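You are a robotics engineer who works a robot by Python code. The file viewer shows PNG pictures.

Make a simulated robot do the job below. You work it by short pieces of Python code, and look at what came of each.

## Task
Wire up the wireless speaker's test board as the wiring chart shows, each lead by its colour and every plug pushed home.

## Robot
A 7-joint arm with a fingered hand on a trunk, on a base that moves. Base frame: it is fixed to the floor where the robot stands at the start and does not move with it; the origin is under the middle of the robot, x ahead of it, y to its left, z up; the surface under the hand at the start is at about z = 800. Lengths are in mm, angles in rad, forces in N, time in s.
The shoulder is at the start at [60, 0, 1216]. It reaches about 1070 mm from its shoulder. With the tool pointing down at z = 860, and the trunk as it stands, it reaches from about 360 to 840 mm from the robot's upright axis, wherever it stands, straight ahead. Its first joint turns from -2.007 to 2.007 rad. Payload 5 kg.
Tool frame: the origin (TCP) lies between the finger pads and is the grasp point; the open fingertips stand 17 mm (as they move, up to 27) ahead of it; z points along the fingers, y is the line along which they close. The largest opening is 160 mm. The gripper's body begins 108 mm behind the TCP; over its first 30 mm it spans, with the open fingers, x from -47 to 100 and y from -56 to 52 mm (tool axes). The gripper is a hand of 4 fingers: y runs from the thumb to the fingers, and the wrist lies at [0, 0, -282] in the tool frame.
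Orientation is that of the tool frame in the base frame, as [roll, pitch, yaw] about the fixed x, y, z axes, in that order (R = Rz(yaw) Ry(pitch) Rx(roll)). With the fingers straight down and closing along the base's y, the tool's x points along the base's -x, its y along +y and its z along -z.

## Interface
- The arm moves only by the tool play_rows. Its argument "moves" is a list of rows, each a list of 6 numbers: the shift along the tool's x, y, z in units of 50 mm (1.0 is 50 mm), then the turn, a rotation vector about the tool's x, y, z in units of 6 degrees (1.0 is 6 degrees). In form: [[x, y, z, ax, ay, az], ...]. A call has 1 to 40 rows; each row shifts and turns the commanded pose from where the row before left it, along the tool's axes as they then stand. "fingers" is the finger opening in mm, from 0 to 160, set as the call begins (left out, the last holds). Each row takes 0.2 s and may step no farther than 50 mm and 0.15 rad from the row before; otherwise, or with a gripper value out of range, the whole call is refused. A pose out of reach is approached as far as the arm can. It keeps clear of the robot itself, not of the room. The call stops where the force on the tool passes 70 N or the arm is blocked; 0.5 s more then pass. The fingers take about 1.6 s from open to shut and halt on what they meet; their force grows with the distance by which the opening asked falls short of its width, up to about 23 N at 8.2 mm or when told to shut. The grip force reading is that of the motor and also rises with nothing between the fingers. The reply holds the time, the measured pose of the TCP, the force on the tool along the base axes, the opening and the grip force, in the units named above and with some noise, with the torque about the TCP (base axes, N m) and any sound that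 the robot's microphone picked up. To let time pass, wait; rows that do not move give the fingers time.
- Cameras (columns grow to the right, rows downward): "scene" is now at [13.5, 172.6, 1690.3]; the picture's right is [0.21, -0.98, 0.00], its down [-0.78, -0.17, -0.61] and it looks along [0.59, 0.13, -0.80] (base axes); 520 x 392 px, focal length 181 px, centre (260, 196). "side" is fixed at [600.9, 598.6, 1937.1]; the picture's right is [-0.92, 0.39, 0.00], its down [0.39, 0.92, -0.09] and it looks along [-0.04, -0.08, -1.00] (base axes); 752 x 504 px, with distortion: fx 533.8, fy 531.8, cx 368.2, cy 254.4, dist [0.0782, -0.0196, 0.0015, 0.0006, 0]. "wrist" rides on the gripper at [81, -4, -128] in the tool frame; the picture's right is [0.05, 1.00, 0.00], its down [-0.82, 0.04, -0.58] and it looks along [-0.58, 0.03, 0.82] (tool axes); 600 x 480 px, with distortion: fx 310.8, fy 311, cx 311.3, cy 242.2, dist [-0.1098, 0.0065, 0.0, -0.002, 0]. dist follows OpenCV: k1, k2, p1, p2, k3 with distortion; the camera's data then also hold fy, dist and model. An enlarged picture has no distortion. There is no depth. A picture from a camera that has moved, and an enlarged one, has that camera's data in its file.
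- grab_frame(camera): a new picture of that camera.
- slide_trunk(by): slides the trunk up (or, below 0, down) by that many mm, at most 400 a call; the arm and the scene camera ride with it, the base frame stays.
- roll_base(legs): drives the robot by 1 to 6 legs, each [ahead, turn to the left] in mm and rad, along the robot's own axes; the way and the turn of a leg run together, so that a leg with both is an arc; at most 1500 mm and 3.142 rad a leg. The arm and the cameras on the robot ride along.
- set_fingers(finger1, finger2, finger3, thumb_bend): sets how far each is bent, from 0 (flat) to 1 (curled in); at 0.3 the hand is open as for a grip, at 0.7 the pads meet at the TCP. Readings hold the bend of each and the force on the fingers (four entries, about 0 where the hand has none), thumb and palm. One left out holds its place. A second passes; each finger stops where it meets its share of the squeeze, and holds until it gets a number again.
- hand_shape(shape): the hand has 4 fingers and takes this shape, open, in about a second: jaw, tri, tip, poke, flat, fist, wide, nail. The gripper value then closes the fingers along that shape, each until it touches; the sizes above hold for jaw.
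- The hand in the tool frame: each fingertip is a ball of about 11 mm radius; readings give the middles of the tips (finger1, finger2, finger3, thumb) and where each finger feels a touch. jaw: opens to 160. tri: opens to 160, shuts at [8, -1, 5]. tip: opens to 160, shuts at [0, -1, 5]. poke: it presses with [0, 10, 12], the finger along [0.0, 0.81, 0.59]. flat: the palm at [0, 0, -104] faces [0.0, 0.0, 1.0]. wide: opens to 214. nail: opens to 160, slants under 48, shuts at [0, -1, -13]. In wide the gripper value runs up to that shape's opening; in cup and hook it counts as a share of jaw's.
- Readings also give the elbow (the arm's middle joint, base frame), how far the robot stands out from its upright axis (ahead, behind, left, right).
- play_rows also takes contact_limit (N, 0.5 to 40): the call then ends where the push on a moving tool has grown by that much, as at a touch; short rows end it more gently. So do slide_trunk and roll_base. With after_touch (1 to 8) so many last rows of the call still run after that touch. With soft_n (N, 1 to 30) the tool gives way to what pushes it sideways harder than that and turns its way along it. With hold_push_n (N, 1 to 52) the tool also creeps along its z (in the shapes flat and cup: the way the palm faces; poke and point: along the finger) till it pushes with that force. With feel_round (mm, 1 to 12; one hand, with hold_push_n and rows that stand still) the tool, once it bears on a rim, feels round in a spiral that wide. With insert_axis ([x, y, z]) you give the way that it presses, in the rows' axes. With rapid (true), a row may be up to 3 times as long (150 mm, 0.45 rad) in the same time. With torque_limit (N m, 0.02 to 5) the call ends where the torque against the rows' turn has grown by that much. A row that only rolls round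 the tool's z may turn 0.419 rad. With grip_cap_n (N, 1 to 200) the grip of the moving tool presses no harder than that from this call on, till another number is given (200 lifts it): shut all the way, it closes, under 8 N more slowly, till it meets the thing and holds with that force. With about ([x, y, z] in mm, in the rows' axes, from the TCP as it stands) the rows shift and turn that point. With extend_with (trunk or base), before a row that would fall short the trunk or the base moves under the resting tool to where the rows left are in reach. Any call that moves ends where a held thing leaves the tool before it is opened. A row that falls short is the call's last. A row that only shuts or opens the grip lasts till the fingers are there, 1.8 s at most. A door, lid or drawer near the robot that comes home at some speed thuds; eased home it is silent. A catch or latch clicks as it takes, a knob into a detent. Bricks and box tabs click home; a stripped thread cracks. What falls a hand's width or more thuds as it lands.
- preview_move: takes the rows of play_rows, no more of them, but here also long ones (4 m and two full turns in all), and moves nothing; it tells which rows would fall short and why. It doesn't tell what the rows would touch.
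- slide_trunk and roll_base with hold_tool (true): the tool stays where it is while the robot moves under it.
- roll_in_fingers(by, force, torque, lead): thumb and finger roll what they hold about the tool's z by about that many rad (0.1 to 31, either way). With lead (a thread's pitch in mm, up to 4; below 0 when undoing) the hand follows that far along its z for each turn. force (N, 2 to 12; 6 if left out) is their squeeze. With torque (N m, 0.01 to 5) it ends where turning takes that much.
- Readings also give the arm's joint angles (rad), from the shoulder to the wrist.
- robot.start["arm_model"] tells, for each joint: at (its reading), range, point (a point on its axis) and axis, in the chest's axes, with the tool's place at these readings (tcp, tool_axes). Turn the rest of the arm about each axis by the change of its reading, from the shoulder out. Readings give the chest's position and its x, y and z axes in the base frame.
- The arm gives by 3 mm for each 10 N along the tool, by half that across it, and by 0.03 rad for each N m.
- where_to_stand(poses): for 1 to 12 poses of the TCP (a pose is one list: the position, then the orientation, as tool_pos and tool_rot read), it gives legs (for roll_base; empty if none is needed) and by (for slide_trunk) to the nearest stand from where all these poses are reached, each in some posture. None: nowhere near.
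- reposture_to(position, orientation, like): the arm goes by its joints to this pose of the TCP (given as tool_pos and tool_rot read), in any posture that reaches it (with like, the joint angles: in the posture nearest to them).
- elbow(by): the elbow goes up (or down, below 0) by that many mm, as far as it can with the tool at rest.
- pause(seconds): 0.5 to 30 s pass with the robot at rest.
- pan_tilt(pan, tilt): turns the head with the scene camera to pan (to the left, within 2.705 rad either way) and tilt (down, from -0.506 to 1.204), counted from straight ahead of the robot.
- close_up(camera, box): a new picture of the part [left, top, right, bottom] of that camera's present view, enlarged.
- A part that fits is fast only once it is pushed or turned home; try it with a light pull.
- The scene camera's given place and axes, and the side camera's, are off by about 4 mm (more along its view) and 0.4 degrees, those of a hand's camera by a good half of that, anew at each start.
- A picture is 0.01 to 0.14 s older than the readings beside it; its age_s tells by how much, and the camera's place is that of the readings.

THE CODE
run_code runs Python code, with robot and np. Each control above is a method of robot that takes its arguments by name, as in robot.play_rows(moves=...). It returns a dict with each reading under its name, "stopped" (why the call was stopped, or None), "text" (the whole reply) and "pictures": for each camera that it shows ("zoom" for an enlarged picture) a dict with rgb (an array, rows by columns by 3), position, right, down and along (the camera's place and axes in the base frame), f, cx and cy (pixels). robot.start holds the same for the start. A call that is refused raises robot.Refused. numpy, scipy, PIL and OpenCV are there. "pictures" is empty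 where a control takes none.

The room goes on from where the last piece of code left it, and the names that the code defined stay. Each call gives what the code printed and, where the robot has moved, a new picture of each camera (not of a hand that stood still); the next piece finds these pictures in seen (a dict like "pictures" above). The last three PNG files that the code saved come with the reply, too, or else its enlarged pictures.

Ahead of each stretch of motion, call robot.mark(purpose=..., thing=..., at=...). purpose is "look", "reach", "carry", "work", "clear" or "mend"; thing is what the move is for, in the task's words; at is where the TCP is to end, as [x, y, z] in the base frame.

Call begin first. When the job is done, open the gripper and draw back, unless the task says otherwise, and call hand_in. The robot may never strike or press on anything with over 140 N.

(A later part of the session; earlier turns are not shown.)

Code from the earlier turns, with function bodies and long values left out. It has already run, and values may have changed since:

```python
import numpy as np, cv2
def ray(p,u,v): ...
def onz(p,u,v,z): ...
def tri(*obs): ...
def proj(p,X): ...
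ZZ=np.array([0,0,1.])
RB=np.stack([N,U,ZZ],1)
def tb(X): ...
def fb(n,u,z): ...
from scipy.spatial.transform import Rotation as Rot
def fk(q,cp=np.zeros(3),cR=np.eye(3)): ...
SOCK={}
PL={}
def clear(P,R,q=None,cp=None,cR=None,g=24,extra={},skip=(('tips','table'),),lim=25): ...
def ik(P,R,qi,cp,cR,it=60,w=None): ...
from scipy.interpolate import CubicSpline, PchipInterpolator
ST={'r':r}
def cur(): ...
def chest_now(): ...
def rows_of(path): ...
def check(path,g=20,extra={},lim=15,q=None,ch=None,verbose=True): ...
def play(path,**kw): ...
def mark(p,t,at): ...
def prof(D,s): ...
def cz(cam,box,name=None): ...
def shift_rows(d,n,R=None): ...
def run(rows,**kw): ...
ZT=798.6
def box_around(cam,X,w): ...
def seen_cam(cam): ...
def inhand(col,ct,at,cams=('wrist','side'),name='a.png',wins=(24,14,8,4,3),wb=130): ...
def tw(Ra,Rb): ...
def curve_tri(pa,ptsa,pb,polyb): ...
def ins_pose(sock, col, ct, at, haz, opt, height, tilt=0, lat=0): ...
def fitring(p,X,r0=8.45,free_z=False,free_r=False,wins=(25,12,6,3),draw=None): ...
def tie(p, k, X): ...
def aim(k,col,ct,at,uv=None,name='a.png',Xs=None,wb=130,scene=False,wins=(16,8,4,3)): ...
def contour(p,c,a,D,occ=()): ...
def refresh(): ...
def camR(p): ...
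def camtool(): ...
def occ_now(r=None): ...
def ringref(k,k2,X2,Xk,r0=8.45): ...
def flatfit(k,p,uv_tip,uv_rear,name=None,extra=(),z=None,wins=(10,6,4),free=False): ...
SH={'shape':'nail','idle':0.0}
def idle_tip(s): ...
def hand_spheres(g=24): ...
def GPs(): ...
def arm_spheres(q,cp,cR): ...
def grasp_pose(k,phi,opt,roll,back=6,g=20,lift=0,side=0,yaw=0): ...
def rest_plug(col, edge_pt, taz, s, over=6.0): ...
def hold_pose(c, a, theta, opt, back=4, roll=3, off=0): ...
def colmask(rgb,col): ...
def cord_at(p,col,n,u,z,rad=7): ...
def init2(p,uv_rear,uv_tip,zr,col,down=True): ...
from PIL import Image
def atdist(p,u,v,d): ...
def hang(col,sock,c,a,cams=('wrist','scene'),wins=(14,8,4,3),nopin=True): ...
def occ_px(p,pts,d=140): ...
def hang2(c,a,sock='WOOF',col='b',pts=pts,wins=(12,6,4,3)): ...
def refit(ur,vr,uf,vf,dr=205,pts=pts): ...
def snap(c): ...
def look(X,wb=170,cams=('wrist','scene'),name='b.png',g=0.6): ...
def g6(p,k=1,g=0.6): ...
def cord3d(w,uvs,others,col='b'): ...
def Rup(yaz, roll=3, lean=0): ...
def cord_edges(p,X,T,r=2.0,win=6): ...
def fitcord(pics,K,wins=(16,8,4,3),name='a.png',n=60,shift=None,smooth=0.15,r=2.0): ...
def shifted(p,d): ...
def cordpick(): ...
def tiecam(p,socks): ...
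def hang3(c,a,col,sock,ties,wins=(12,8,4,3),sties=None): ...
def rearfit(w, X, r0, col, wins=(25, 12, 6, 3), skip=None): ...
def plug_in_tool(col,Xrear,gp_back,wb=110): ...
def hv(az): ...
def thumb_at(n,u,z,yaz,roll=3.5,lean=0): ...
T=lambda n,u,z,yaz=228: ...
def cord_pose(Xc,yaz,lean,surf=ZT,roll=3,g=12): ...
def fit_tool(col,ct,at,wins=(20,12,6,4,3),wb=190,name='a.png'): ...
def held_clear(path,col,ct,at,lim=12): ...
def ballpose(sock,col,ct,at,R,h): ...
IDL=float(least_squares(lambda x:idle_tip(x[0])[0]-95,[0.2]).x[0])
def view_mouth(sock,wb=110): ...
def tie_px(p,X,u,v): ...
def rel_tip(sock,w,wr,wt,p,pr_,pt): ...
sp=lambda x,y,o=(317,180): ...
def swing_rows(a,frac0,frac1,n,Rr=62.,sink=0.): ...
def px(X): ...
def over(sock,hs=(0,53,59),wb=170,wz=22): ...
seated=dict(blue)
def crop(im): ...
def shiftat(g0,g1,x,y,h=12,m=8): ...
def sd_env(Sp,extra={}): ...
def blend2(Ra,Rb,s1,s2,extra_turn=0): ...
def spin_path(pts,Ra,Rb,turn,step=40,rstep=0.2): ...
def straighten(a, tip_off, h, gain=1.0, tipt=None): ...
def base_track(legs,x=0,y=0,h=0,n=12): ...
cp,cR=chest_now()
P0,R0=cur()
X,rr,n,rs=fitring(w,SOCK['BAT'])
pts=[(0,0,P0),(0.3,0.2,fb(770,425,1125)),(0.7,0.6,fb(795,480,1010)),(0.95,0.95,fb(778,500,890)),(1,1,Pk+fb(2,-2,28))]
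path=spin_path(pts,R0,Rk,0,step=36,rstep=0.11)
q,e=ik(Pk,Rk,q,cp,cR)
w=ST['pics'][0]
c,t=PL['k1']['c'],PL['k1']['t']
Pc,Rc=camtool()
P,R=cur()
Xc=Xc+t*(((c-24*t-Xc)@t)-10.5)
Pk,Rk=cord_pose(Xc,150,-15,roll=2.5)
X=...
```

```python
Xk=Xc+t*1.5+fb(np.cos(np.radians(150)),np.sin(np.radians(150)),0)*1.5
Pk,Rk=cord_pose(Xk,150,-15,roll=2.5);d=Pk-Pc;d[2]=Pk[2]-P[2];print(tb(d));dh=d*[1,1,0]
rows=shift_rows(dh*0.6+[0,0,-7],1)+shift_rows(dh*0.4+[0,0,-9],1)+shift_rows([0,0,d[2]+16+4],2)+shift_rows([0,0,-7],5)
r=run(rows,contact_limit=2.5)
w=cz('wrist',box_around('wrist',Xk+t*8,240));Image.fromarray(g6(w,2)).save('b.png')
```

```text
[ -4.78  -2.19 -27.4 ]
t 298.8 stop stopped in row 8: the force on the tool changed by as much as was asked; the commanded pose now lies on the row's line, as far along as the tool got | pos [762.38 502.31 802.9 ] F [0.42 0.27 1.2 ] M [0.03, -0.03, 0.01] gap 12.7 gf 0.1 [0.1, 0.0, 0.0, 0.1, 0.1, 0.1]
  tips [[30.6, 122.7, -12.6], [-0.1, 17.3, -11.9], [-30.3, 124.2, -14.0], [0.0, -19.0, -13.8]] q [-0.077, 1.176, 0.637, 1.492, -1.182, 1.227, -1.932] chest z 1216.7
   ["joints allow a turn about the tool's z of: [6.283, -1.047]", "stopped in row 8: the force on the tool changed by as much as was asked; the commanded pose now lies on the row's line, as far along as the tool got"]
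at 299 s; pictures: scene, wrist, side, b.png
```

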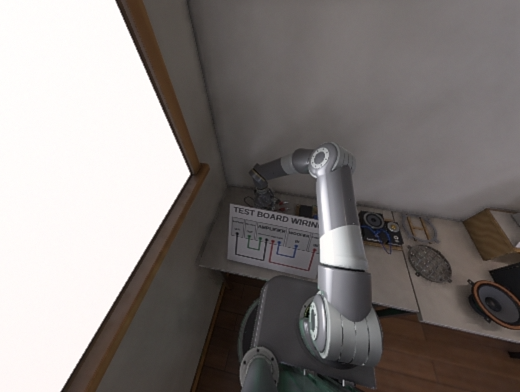

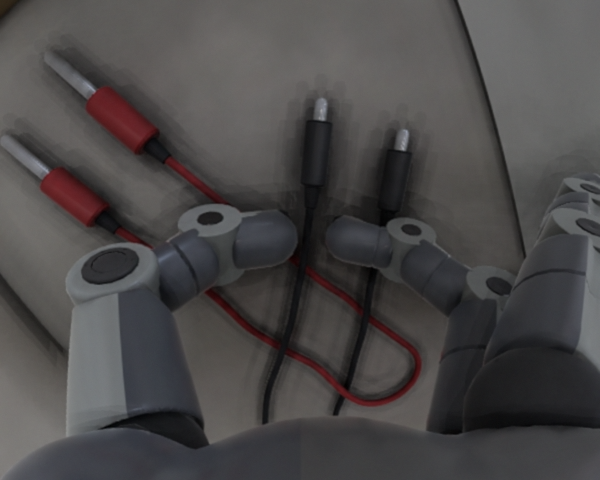

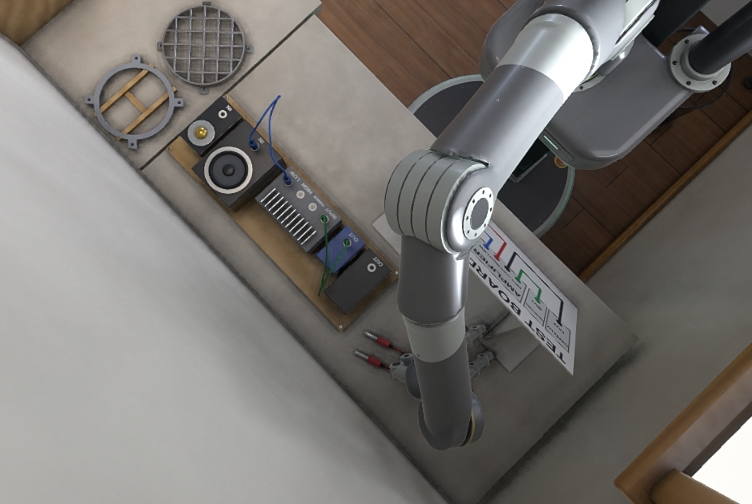

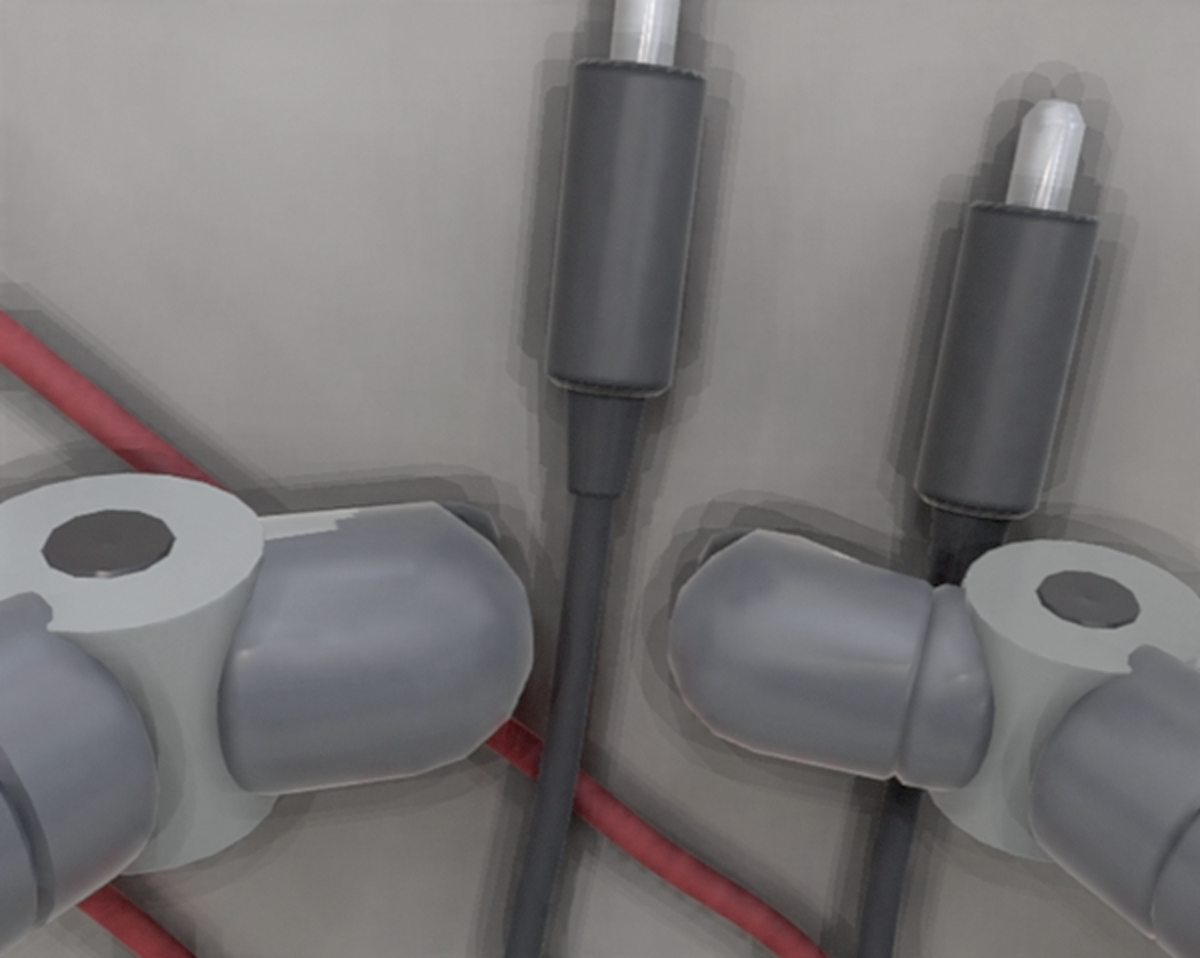

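```python
r=run([[0]*6],fingers=0,grip_cap_n=8,hold_push_n=2)
if not r['stopped']: r=run(shift_rows(fb(4,0,26),3),grip_cap_n=15)
SH['idle']=IDL
ct,at=fit_tool('k',np.array([30,-1.,12.]),np.array([0.84,0.05,0.54]))
w=cz('wrist',[150,60,450,300]);Image.fromarray(g6(w,2)).save('b.png')
```

```text
t 299.9 stop None | pos [761.27 503.05 803.  ] F [ 0.69 -0.15  2.1 ] M [0.01, -0.07, -0.03] gap 0.1 gf 7.2 [0.1, 0.0, 0.1, 0.1, 0.1, 0.0]
  tips [[29.1, 122.3, -13.0], [-0.3, 8.7, -9.8], [-30.3, 124.2, -14.0], [0.0, -12.2, -13.0]] q [-0.077, 1.175, 0.639, 1.496, -1.182, 1.227, -1.93] chest z 1216.2
   ["joints allow a turn about the tool's z of: [6.283, -1.047]"]
t 301.1 stop None | pos [766.96 503.69 827.4 ] F [-0.5  -0.77 -0.7 ] M [-0.02, 0.0, -0.04] gap 0.1 gf 11.5 [0.1, 0.0, 0.0, 0.0, 0.0, 0.0]
  tips [[29.5, 99.8, 2.7], [-0.1, 7.2, -11.2], [-30.7, 106.2, -0.7], [0.0, -12.2, -13.0]] q [-0.07, 1.134, 0.649, 1.497, -1.164, 1.264, -1.965] chest z 1216.1
   ["joints allow a turn about the tool's z of: [6.283, -1.047]"]
fit c [751.73 473.32 830.96] a [-0.496, -0.835, -0.238] r 5.71 n 70 med res 0.20 shift 
in tool c [32.73 -1.43  6.93] a [0.876, 0.005, 0.482] theta 61.2 sleeve end [11.7  -1.55 -4.65] lean from down 76.2
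at 301 s; pictures: scene, wrist, side, a.png, b.png
```

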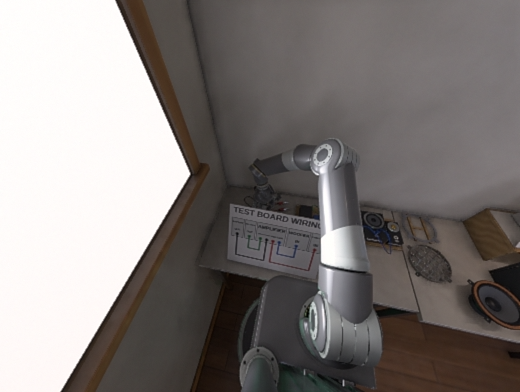

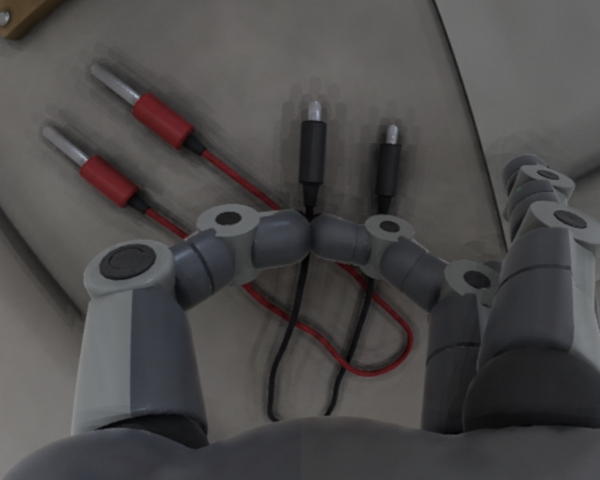

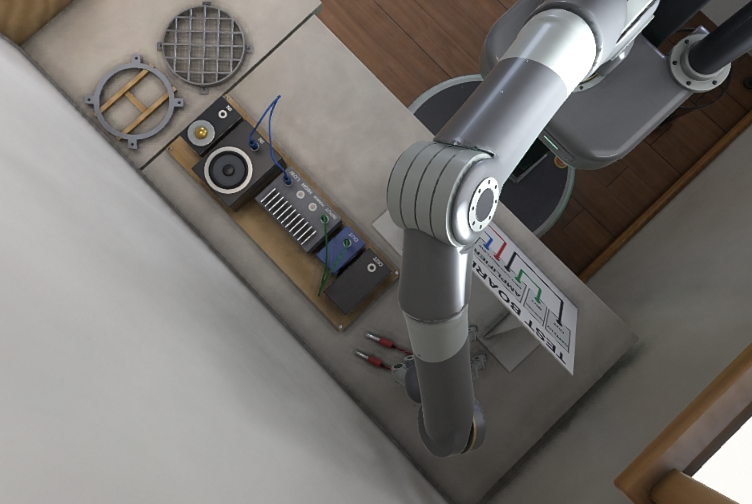

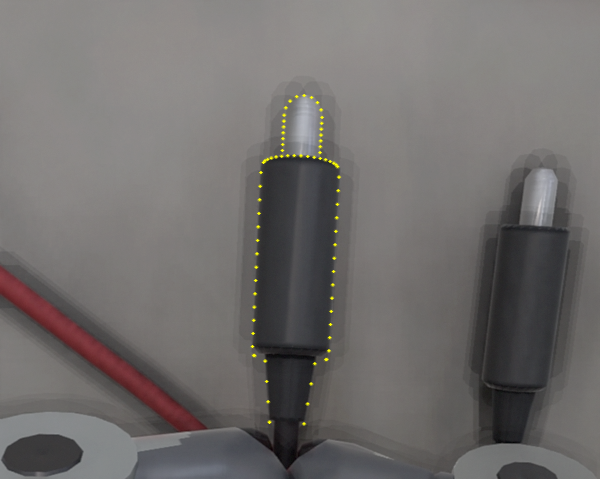

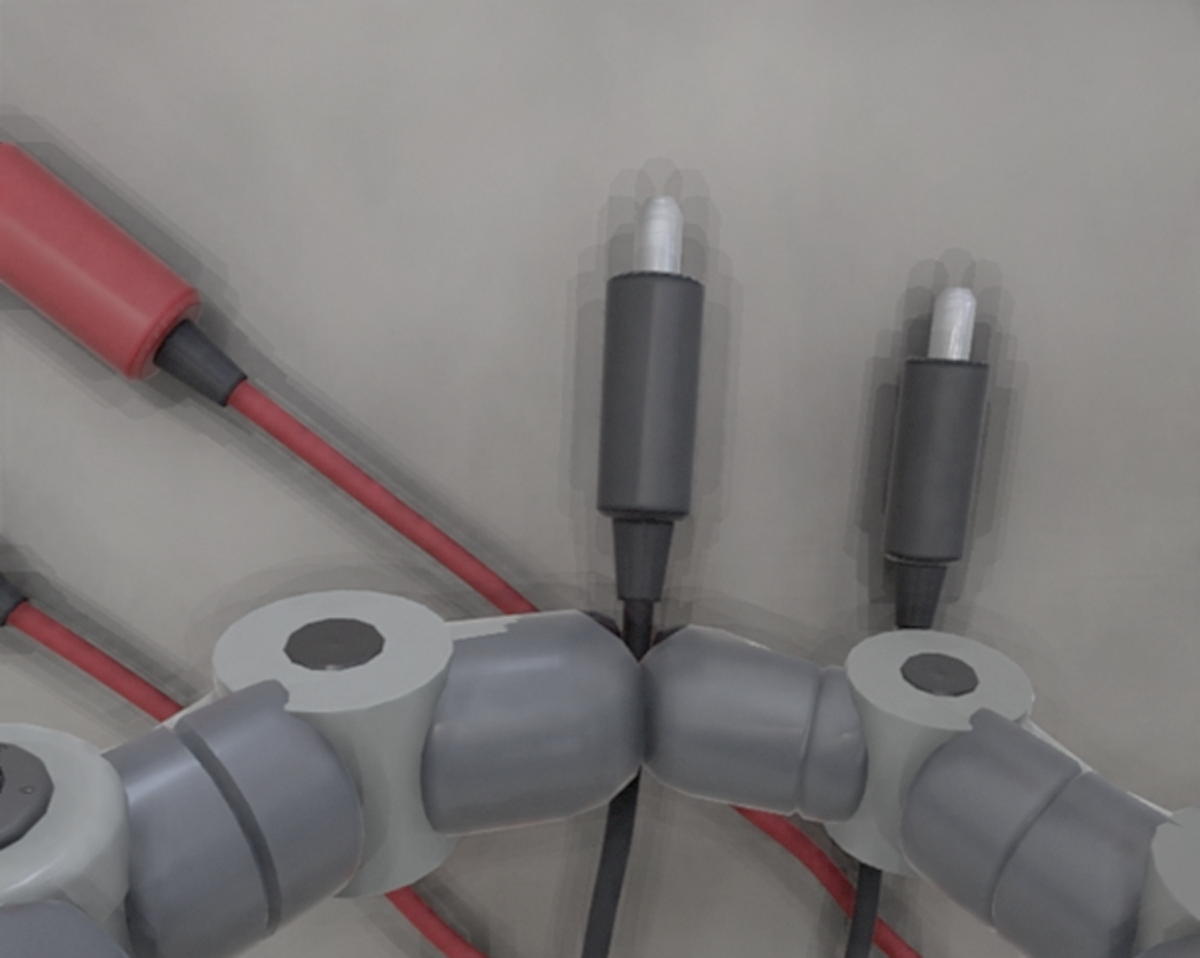

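```python
cp,cR=chest_now();P0,R0=cur();R1=Rup(145,2.5,10);P1=fb(832,642,1290)
pts=[(0,0,P0),(0.3,0.2,fb(790,540,930)),(0.7,0.6,fb(822,612,1050)),(1,1,fb(835,648,1170)),(1,1,P1)]
path=spin_path(pts,R0,R1,0,step=22,rstep=0.11);q=check(path,g=0,extra=seated,lim=35)
rows=rows_of(path);t_=robot.preview_move(moves=rows)['text'];print(t_)
if t_.startswith('every'):
    mark('carry','black lead, drawn out of the red loop',P1)
    r=play(path)
    p=cz('side',box_around('side',fb(800,560,830),240));s=cz('scene',box_around('scene',fb(820,620,1050),130));w=cz('wrist',[120,0,520,320])
    Image.fromarray(g6(p,2)).save('a.png');Image.fromarray(g6(s,2,0.5)).save('s.png');Image.fromarray(g6(w,2)).save('b.png');ST['pics']=[w,p,s]
```

```text
rows 26 q end [-0.1   0.69  0.91  1.   -1.03  1.8  -2.27] 
 near: [(8.6, 0, ('f3', 'table')), (20.3, 0, ('f1', 'cbase')), (24.2, 0, ('f1', 'table')), (26.0, 0, ('f3', 'cbase')), (30.5, 0, ('dist', 'table')), (31.3, 0, ('knuck', 'table')), (32.8, 0, ('f3', 'sL0')), (33.2, 0, ('pinch', 'table'))]
every row is in reach
fingertips at the last pose, as now bent (base frame): [[448.0, 889.0, 1287.0], [546.0, 892.0, 1302.0], [458.0, 947.0, 1300.0], [564.0, 887.0, 1303.0]]
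t 306.8 stop None | pos [ 829.22  640.85 1290.8 ] F [-0.18  0.39 -0.3 ] M [-0.05, 0.01, -0.01] gap 0.1 gf 15.2 [0.0, 0.0, 0.1, 0.0, 0.0, 0.1]
  tips [[28.9, 95.4, 4.0], [-0.1, 7.2, -11.2], [-30.7, 106.2, -0.7], [0.0, -12.2, -13.0]] q [-0.093, 0.688, 0.92, 1.011, -1.026, 1.794, -2.265] chest z 1216.0
   ["joints allow a turn about the tool's z of: [5.585, -0.698]"]
  err [-2.78 -1.15  0.8 ] [-0.01 -0.18  0.13]
at 308 s; pictures: scene, wrist, side, a.png, s.png, b.png
```

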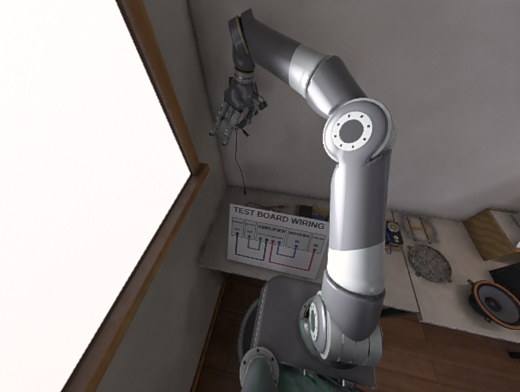

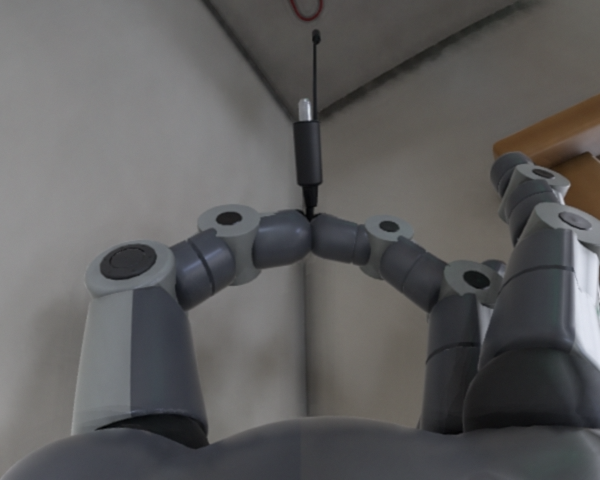

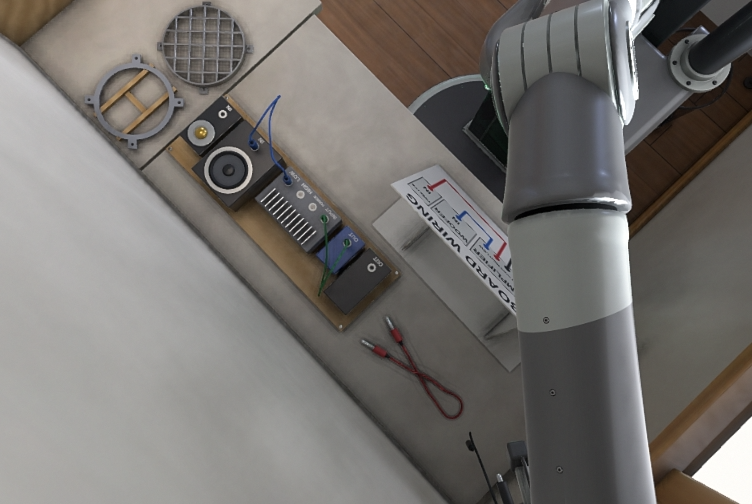

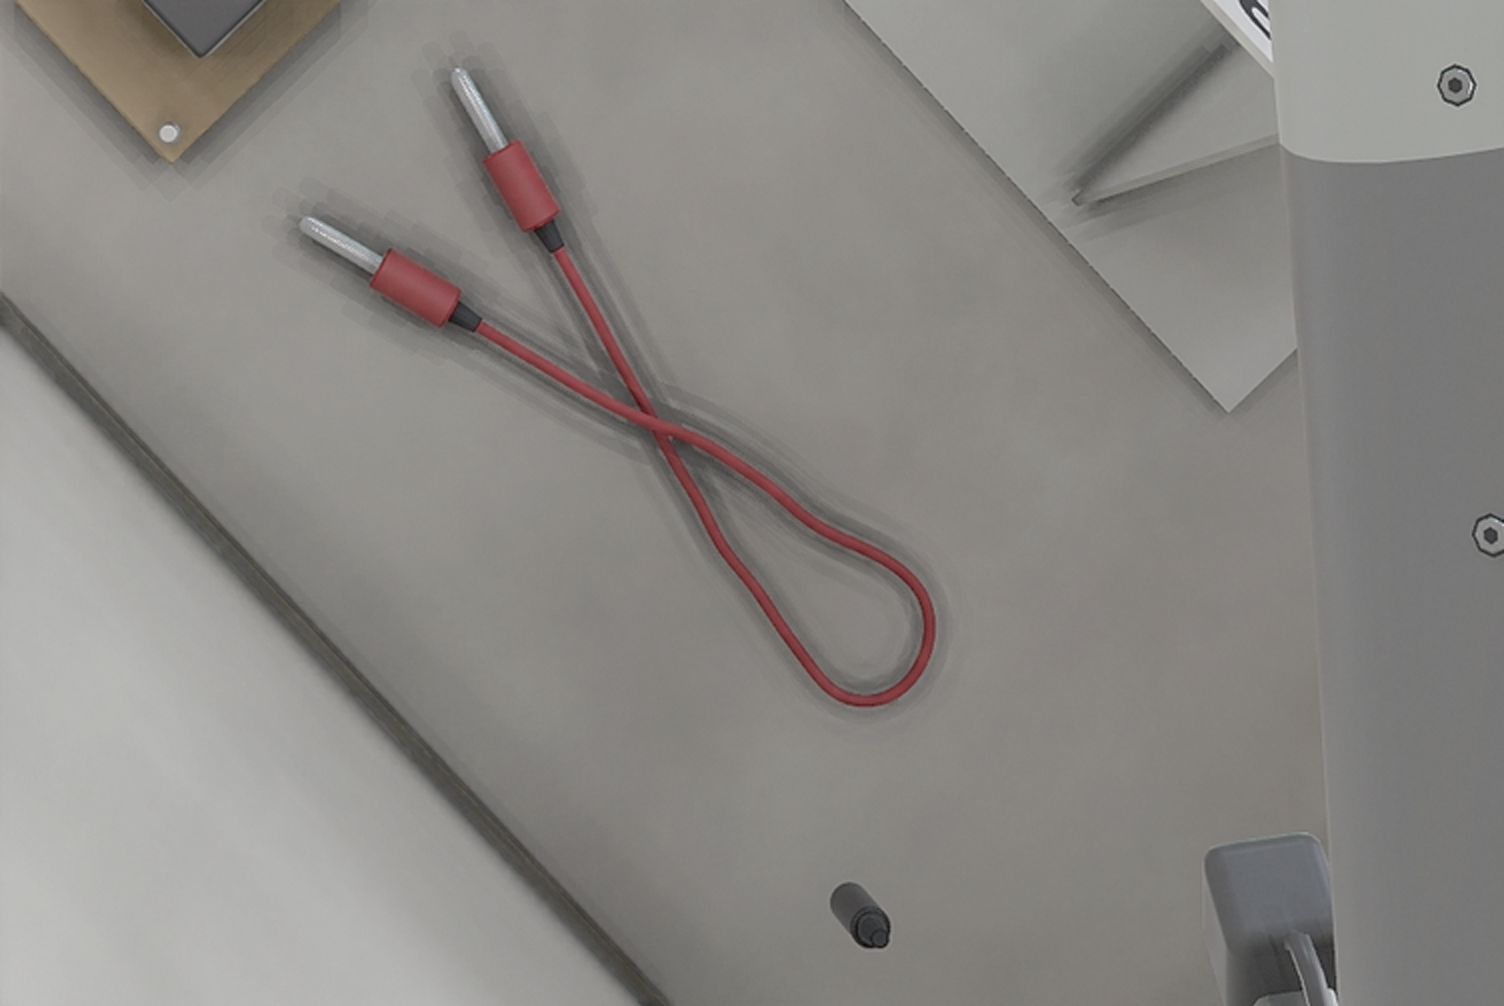

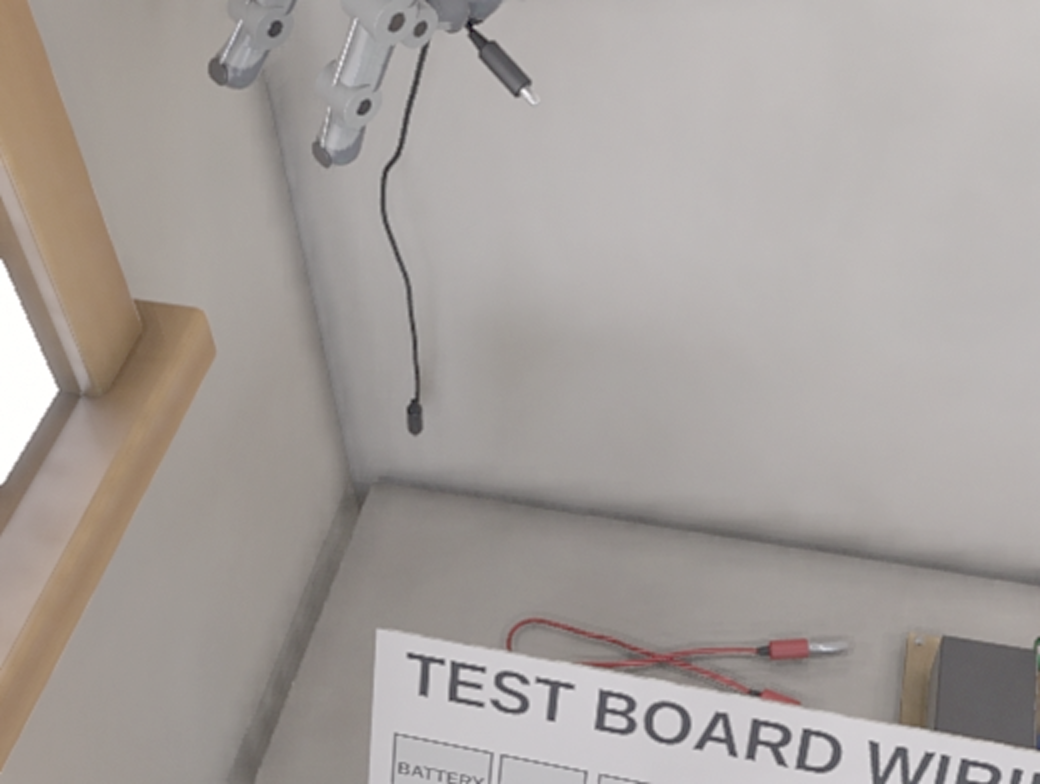

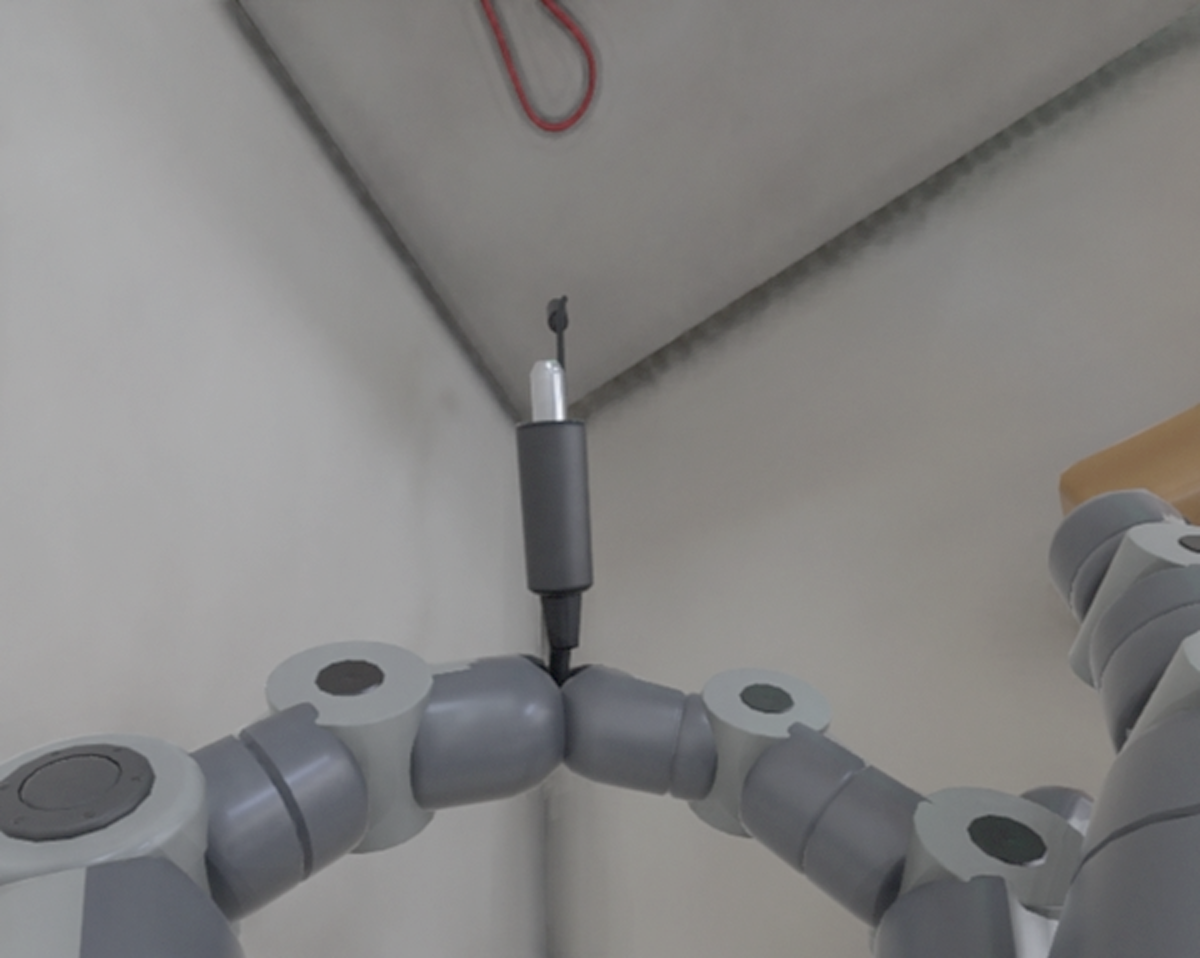

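```python
w,p,s=ST['pics']
print('tip',[tb(x) if i==0 else x for i,x in enumerate(tri((p,421,446),(s,208,217)))])
print('sleeve',[tb(x) if i==0 else x for i,x in enumerate(tri((p,440,470),(s,208,201)))])
print('body',[tb(x) if i==0 else x for i,x in enumerate(tri((p,430,457),(w,278,158)))])
w2=cz('wrist',box_around('wrist',fb(840,655,930),110));p2=cz('side',[420,400,570,500]);s2=cz('scene',box_around('scene',fb(840,655,1070),90))
Image.fromarray(g6(p2,2)).save('a.png');Image.fromarray(g6(s2,2,0.6)).save('s.png');Image.fromarray(g6(w2,2)).save('b.png');ST['pics']=[w2,p2,s2]
```

```text
tip [array([851.75, 668.45, 952.86]), [37.14, 37.14]]
sleeve [array([851.33, 670.2 , 985.38]), [31.9, 31.9]]
body [array([872.28, 709.04, 779.12]), [19.35, 19.35]]
at 313 s; pictures: a.png, s.png, b.png
```

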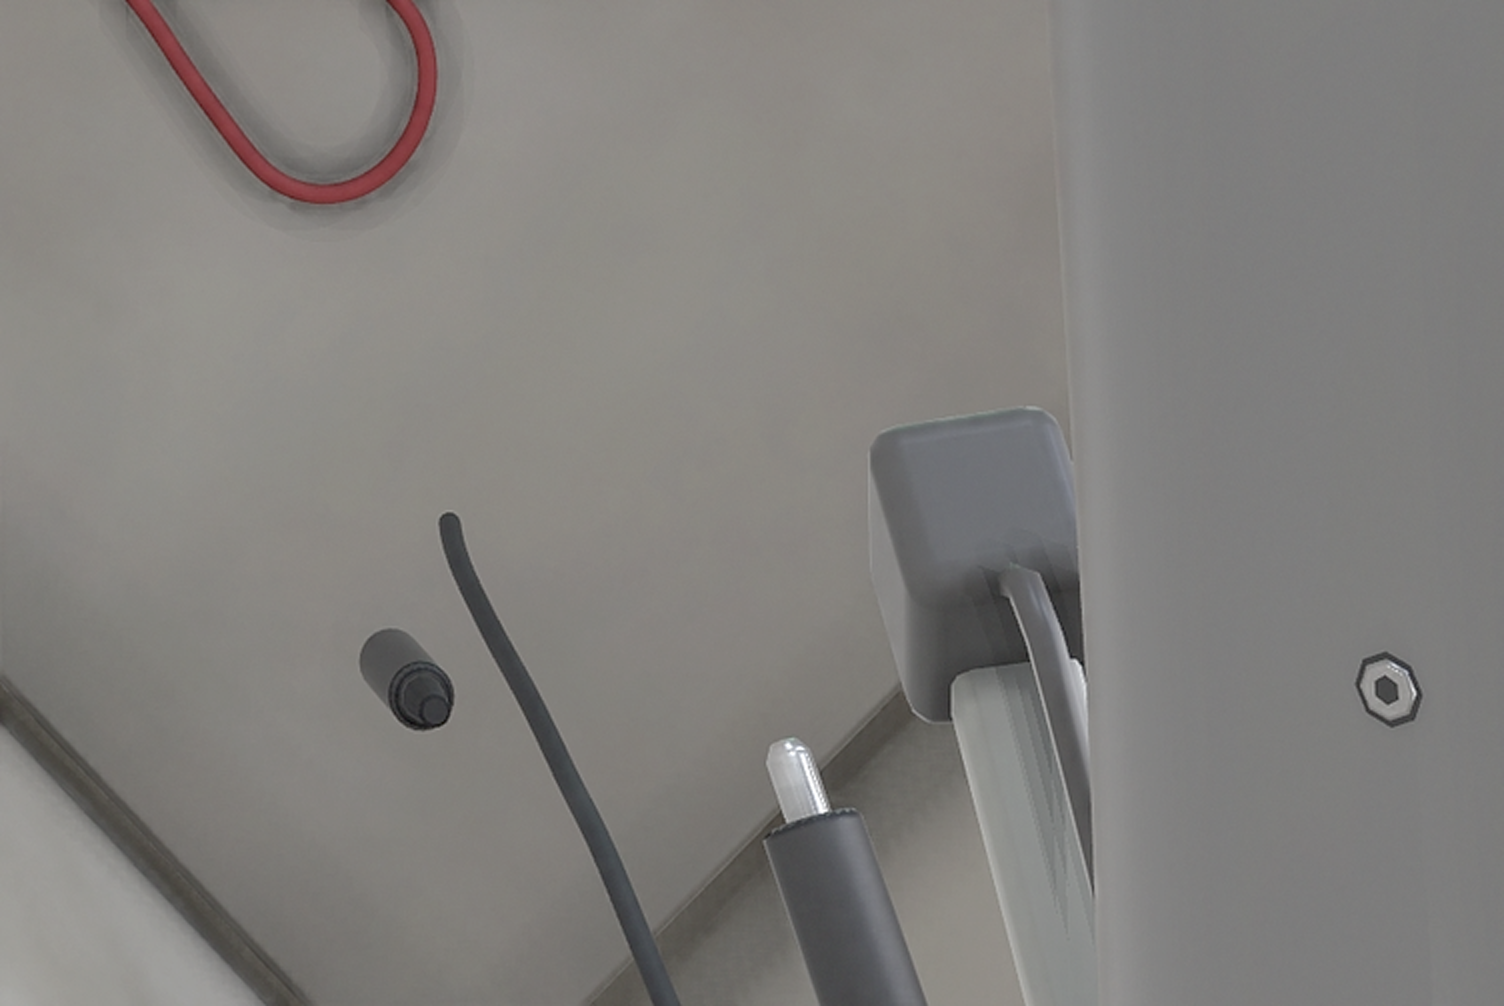

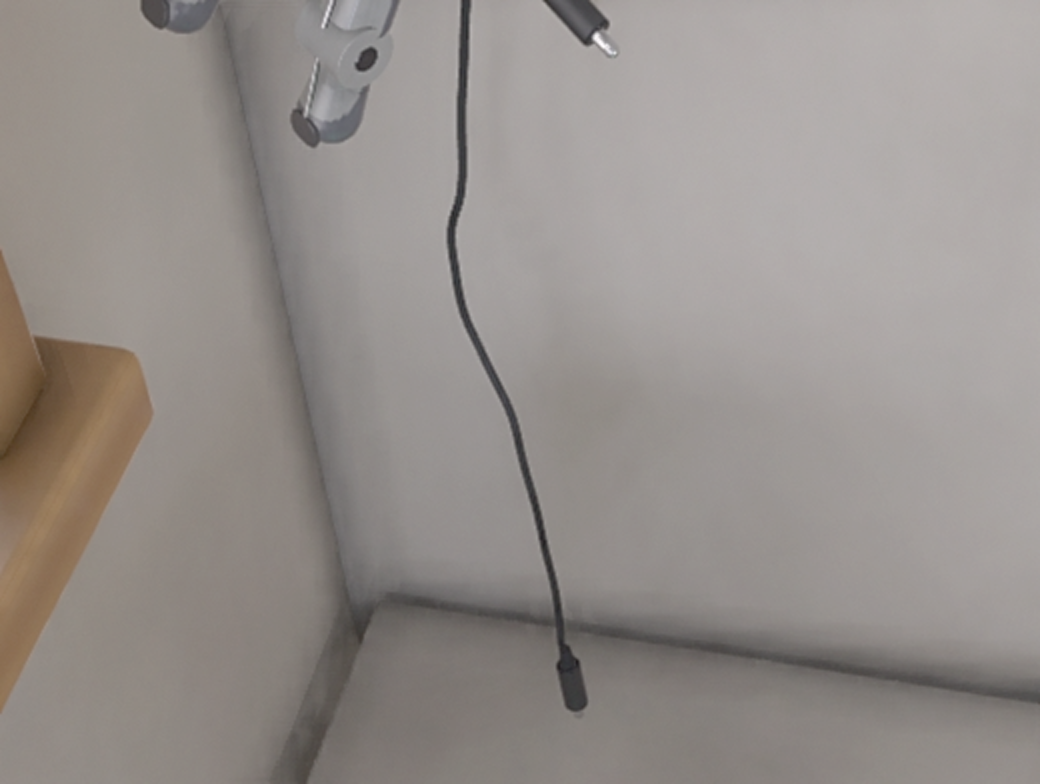

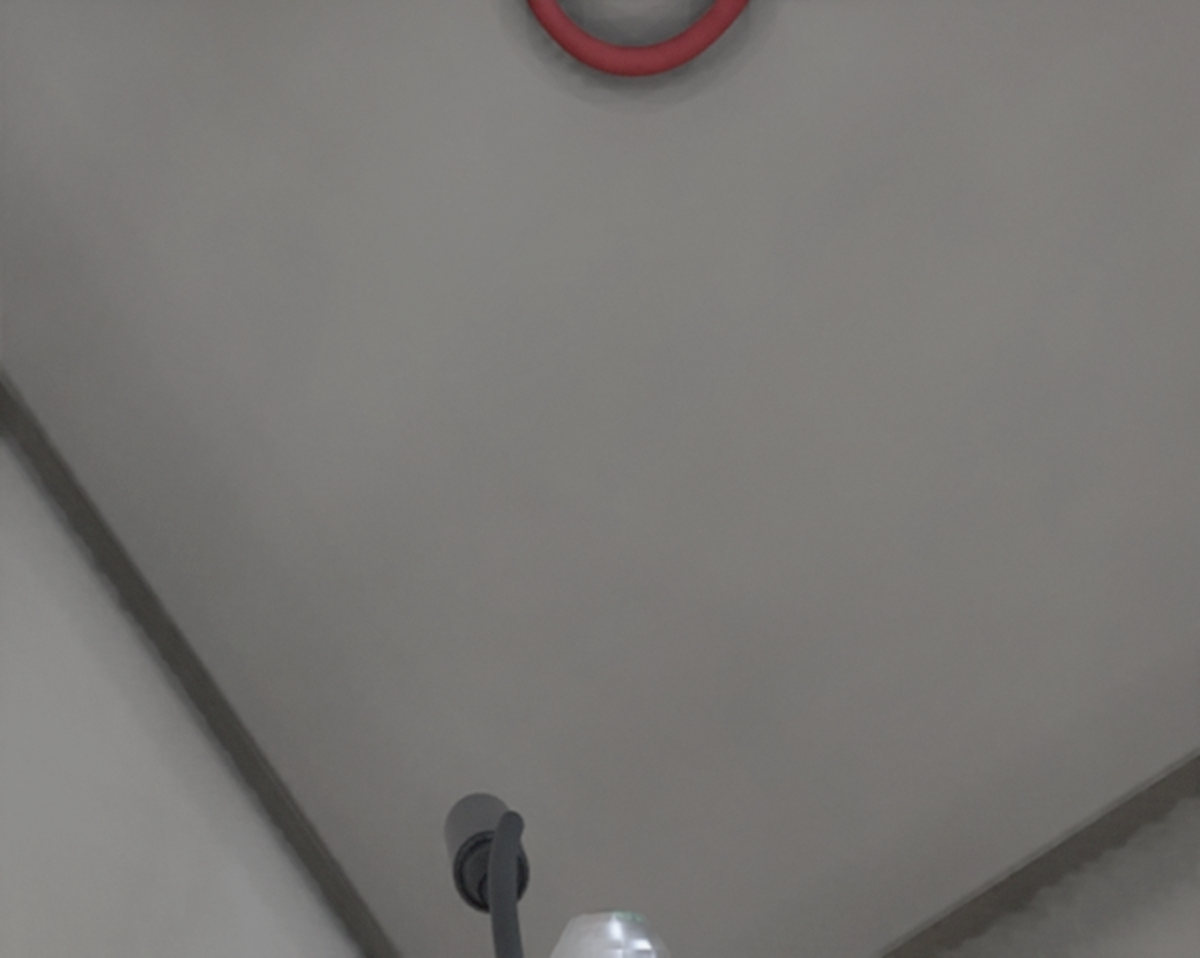

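```python
w2,p2,s2=ST['pics']
print(tri((p2,216.5,355),(s2,283,325))[1],tb(tri((p2,216.5,355),(s2,283,325))[0]))
o,d=ray(p2,210.5,347.5);X=o+d*(p2['f']*11.4/33)/(d@p2['along']);print('side size',tb(X))
o,d=ray(w2,245.5,436);X=o+d*(w2['f']*11.4/37.5)/(d@w2['along']);print('wrist size',tb(X))
for z in(920,940,960): print(z,tb(onz(s2,289,358,z)),tb(onz(p2,191,325,z)))
```

```text
[22.68, 22.68] [864.18 674.16 877.98]
side size [858.95 664.7  968.62]
wrist size [880.6  687.26 933.55]
920 [786.4  625.19 920.  ] [862.74 670.11 920.  ]
940 [771.84 620.48 940.  ] [861.   663.76 940.  ]
960 [757.28 615.76 960.  ] [859.26 657.42 960.  ]
at 313 s; pictures: none, as the robot has not moved
```

```python
def spin_path(pts,Ra,Rb,turn,step=40,rstep=0.2,ease=3,ease_out=None):
    Y=np.array([np.r_[a,b,X@RB] for a,b,X in pts]);ax=np.arccos(np.clip(Ra[:,2]@Rb[:,2],-1,1));eo=ease_out or ease
    tot=sum((Rot.from_matrix(blend2(Ra,Rb,1,(i+1)/20,turn))*Rot.from_matrix(blend2(Ra,Rb,1,i/20,turn)).inv()).magnitude() for i in range(20))
    dY=np.diff(Y,axis=0)*np.r_[ax/rstep,tot/rstep,[1/step]*3];d=np.r_[0,np.cumsum(np.linalg.norm(dY,axis=1))]
    f=PchipInterpolator(d,Y);n=int(np.ceil(d[-1]+(ease+eo)/2-1))
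    v=np.minimum(1,np.minimum(np.arange(1,n+1)/ease,np.arange(n,0,-1)/eo));x=np.r_[0,np.cumsum(v)/v.sum()*d[-1]]
    return [(fb(*y[2:]),blend2(Ra,Rb,y[0],y[1],turn)) for y in f(x)]
def pend(path,L=350,x0=(0,0),v0=(0,0),hold=0):
    T=np.arange(len(path))*0.2;X=np.array([tb(p_[0])[:2] for p_ in path]);ts=np.arange(0,T[-1]+hold,0.005);Xi=np.stack([np.interp(ts,T,X[:,i]) for i in(0,1)],1)
    x=Xi[0]+x0;v=np.array(v0,float);out=[]
    for h in Xi: v+=(-9810/L*(x-h)-0.1*v)*0.005;x=x+v*0.005;out.append(x-h)
    return np.array(out)
P0,R0=cur();R1=Rup(358,2.5,10);P1=fb(566,62,1178)
pts=[(0,0,P0),(0.3,0.28,fb(805,480,1335)),(0.6,0.55,fb(770,290,1345)),(0.85,0.8,fb(690,135,1340)),(1,0.97,fb(592,72,1280)),(1,1,P1)]
path=spin_path(pts,R0,R1,0,step=38,rstep=0.13,ease=6);q=check(path,g=0,extra=seated,lim=35);print(tb(path[len(path)//2][1][:,1]))
o=pend(path,hold=1.5);print('own swing max',np.linalg.norm(o,axis=1).max(),'end',np.linalg.norm(o[-300:],axis=1).max())
for P,R in path[::3]: print(tb(P-R[:,0]*25-ZZ*380).round(),end='')
print(robot.preview_move(moves=rows_of(path))['text'])
```

```text
rows 34 q end [ 0.89 -0.22  0.35  2.26 -0.37  1.13 -0.8 ] 
 near: []
[ 0.44  0.9  -0.01]
own swing max 16.672803705472884 end 12.325089389234376
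[843. 661. 915.][843. 638. 923.][839. 578. 941.][831. 502. 955.][821. 421. 961.][806. 335. 965.][784. 254. 967.][747. 174. 966.][698. 110. 963.][625.  62. 934.][579.  42. 871.][566.  37. 810.]every row is in reach
fingertips at the last pose, as now bent (base frame): [[586.0, 315.0, 1172.0], [510.0, 262.0, 1189.0], [615.0, 263.0, 1187.0], [492.0, 256.0, 1190.0]]
at 317 s; pictures: scene, wrist, side
```

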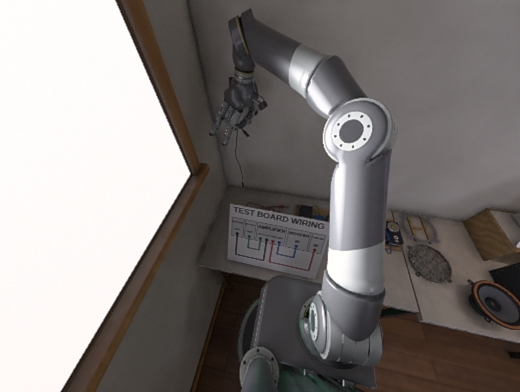

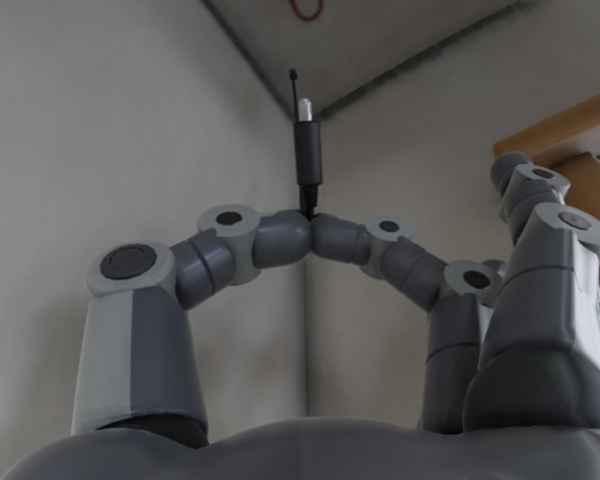

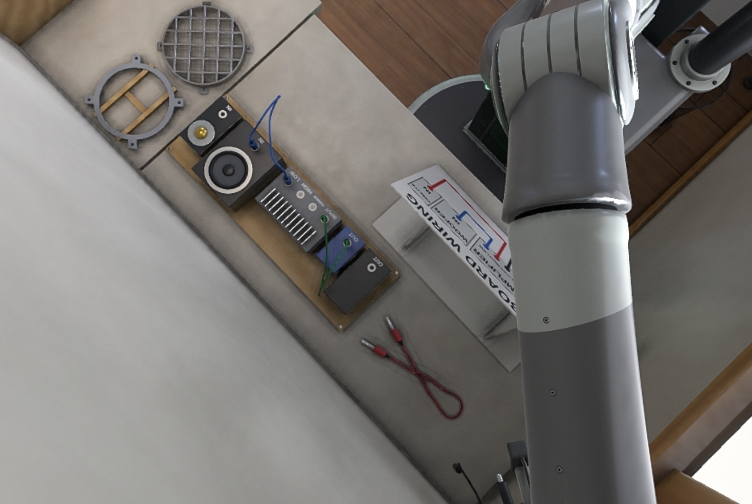

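```python
mark('carry','black lead to the board',P1)
r=play(path)
p=cz('side',box_around('side',fb(570,50,830),200));s=cz('scene',box_around('scene',fb(570,50,950),130));w=cz('wrist',[100,0,500,320])
Image.fromarray(g6(p,2)).save('a.png');Image.fromarray(g6(s,2,0.5)).save('s.png');Image.fromarray(g6(w,2)).save('b.png');ST['pics']=[w,p,s]
```

```text
t 324.4 stop None | pos [ 563.82   63.2  1177.7 ] F [-0.41  0.05  0.4 ] M [0.01, -0.02, 0.02] gap 0.1 gf 15.0 [0.0, 0.1, 0.0, 0.0, 0.1, 0.1]
  tips [[28.9, 95.4, 4.0], [-0.1, 7.2, -11.2], [-30.7, 106.2, -0.7], [0.0, -12.2, -13.0]] q [0.845, -0.22, 0.307, 2.262, -0.391, 1.141, -0.775] chest z 1215.4
   ["joints allow a turn about the tool's z of: [3.84, -2.269]"]
  err [-2.18  1.2  -0.3 ] [ 0.21  0.37 -0.52]
at 325 s; pictures: scene, wrist, side, a.png, s.png, b.png
```

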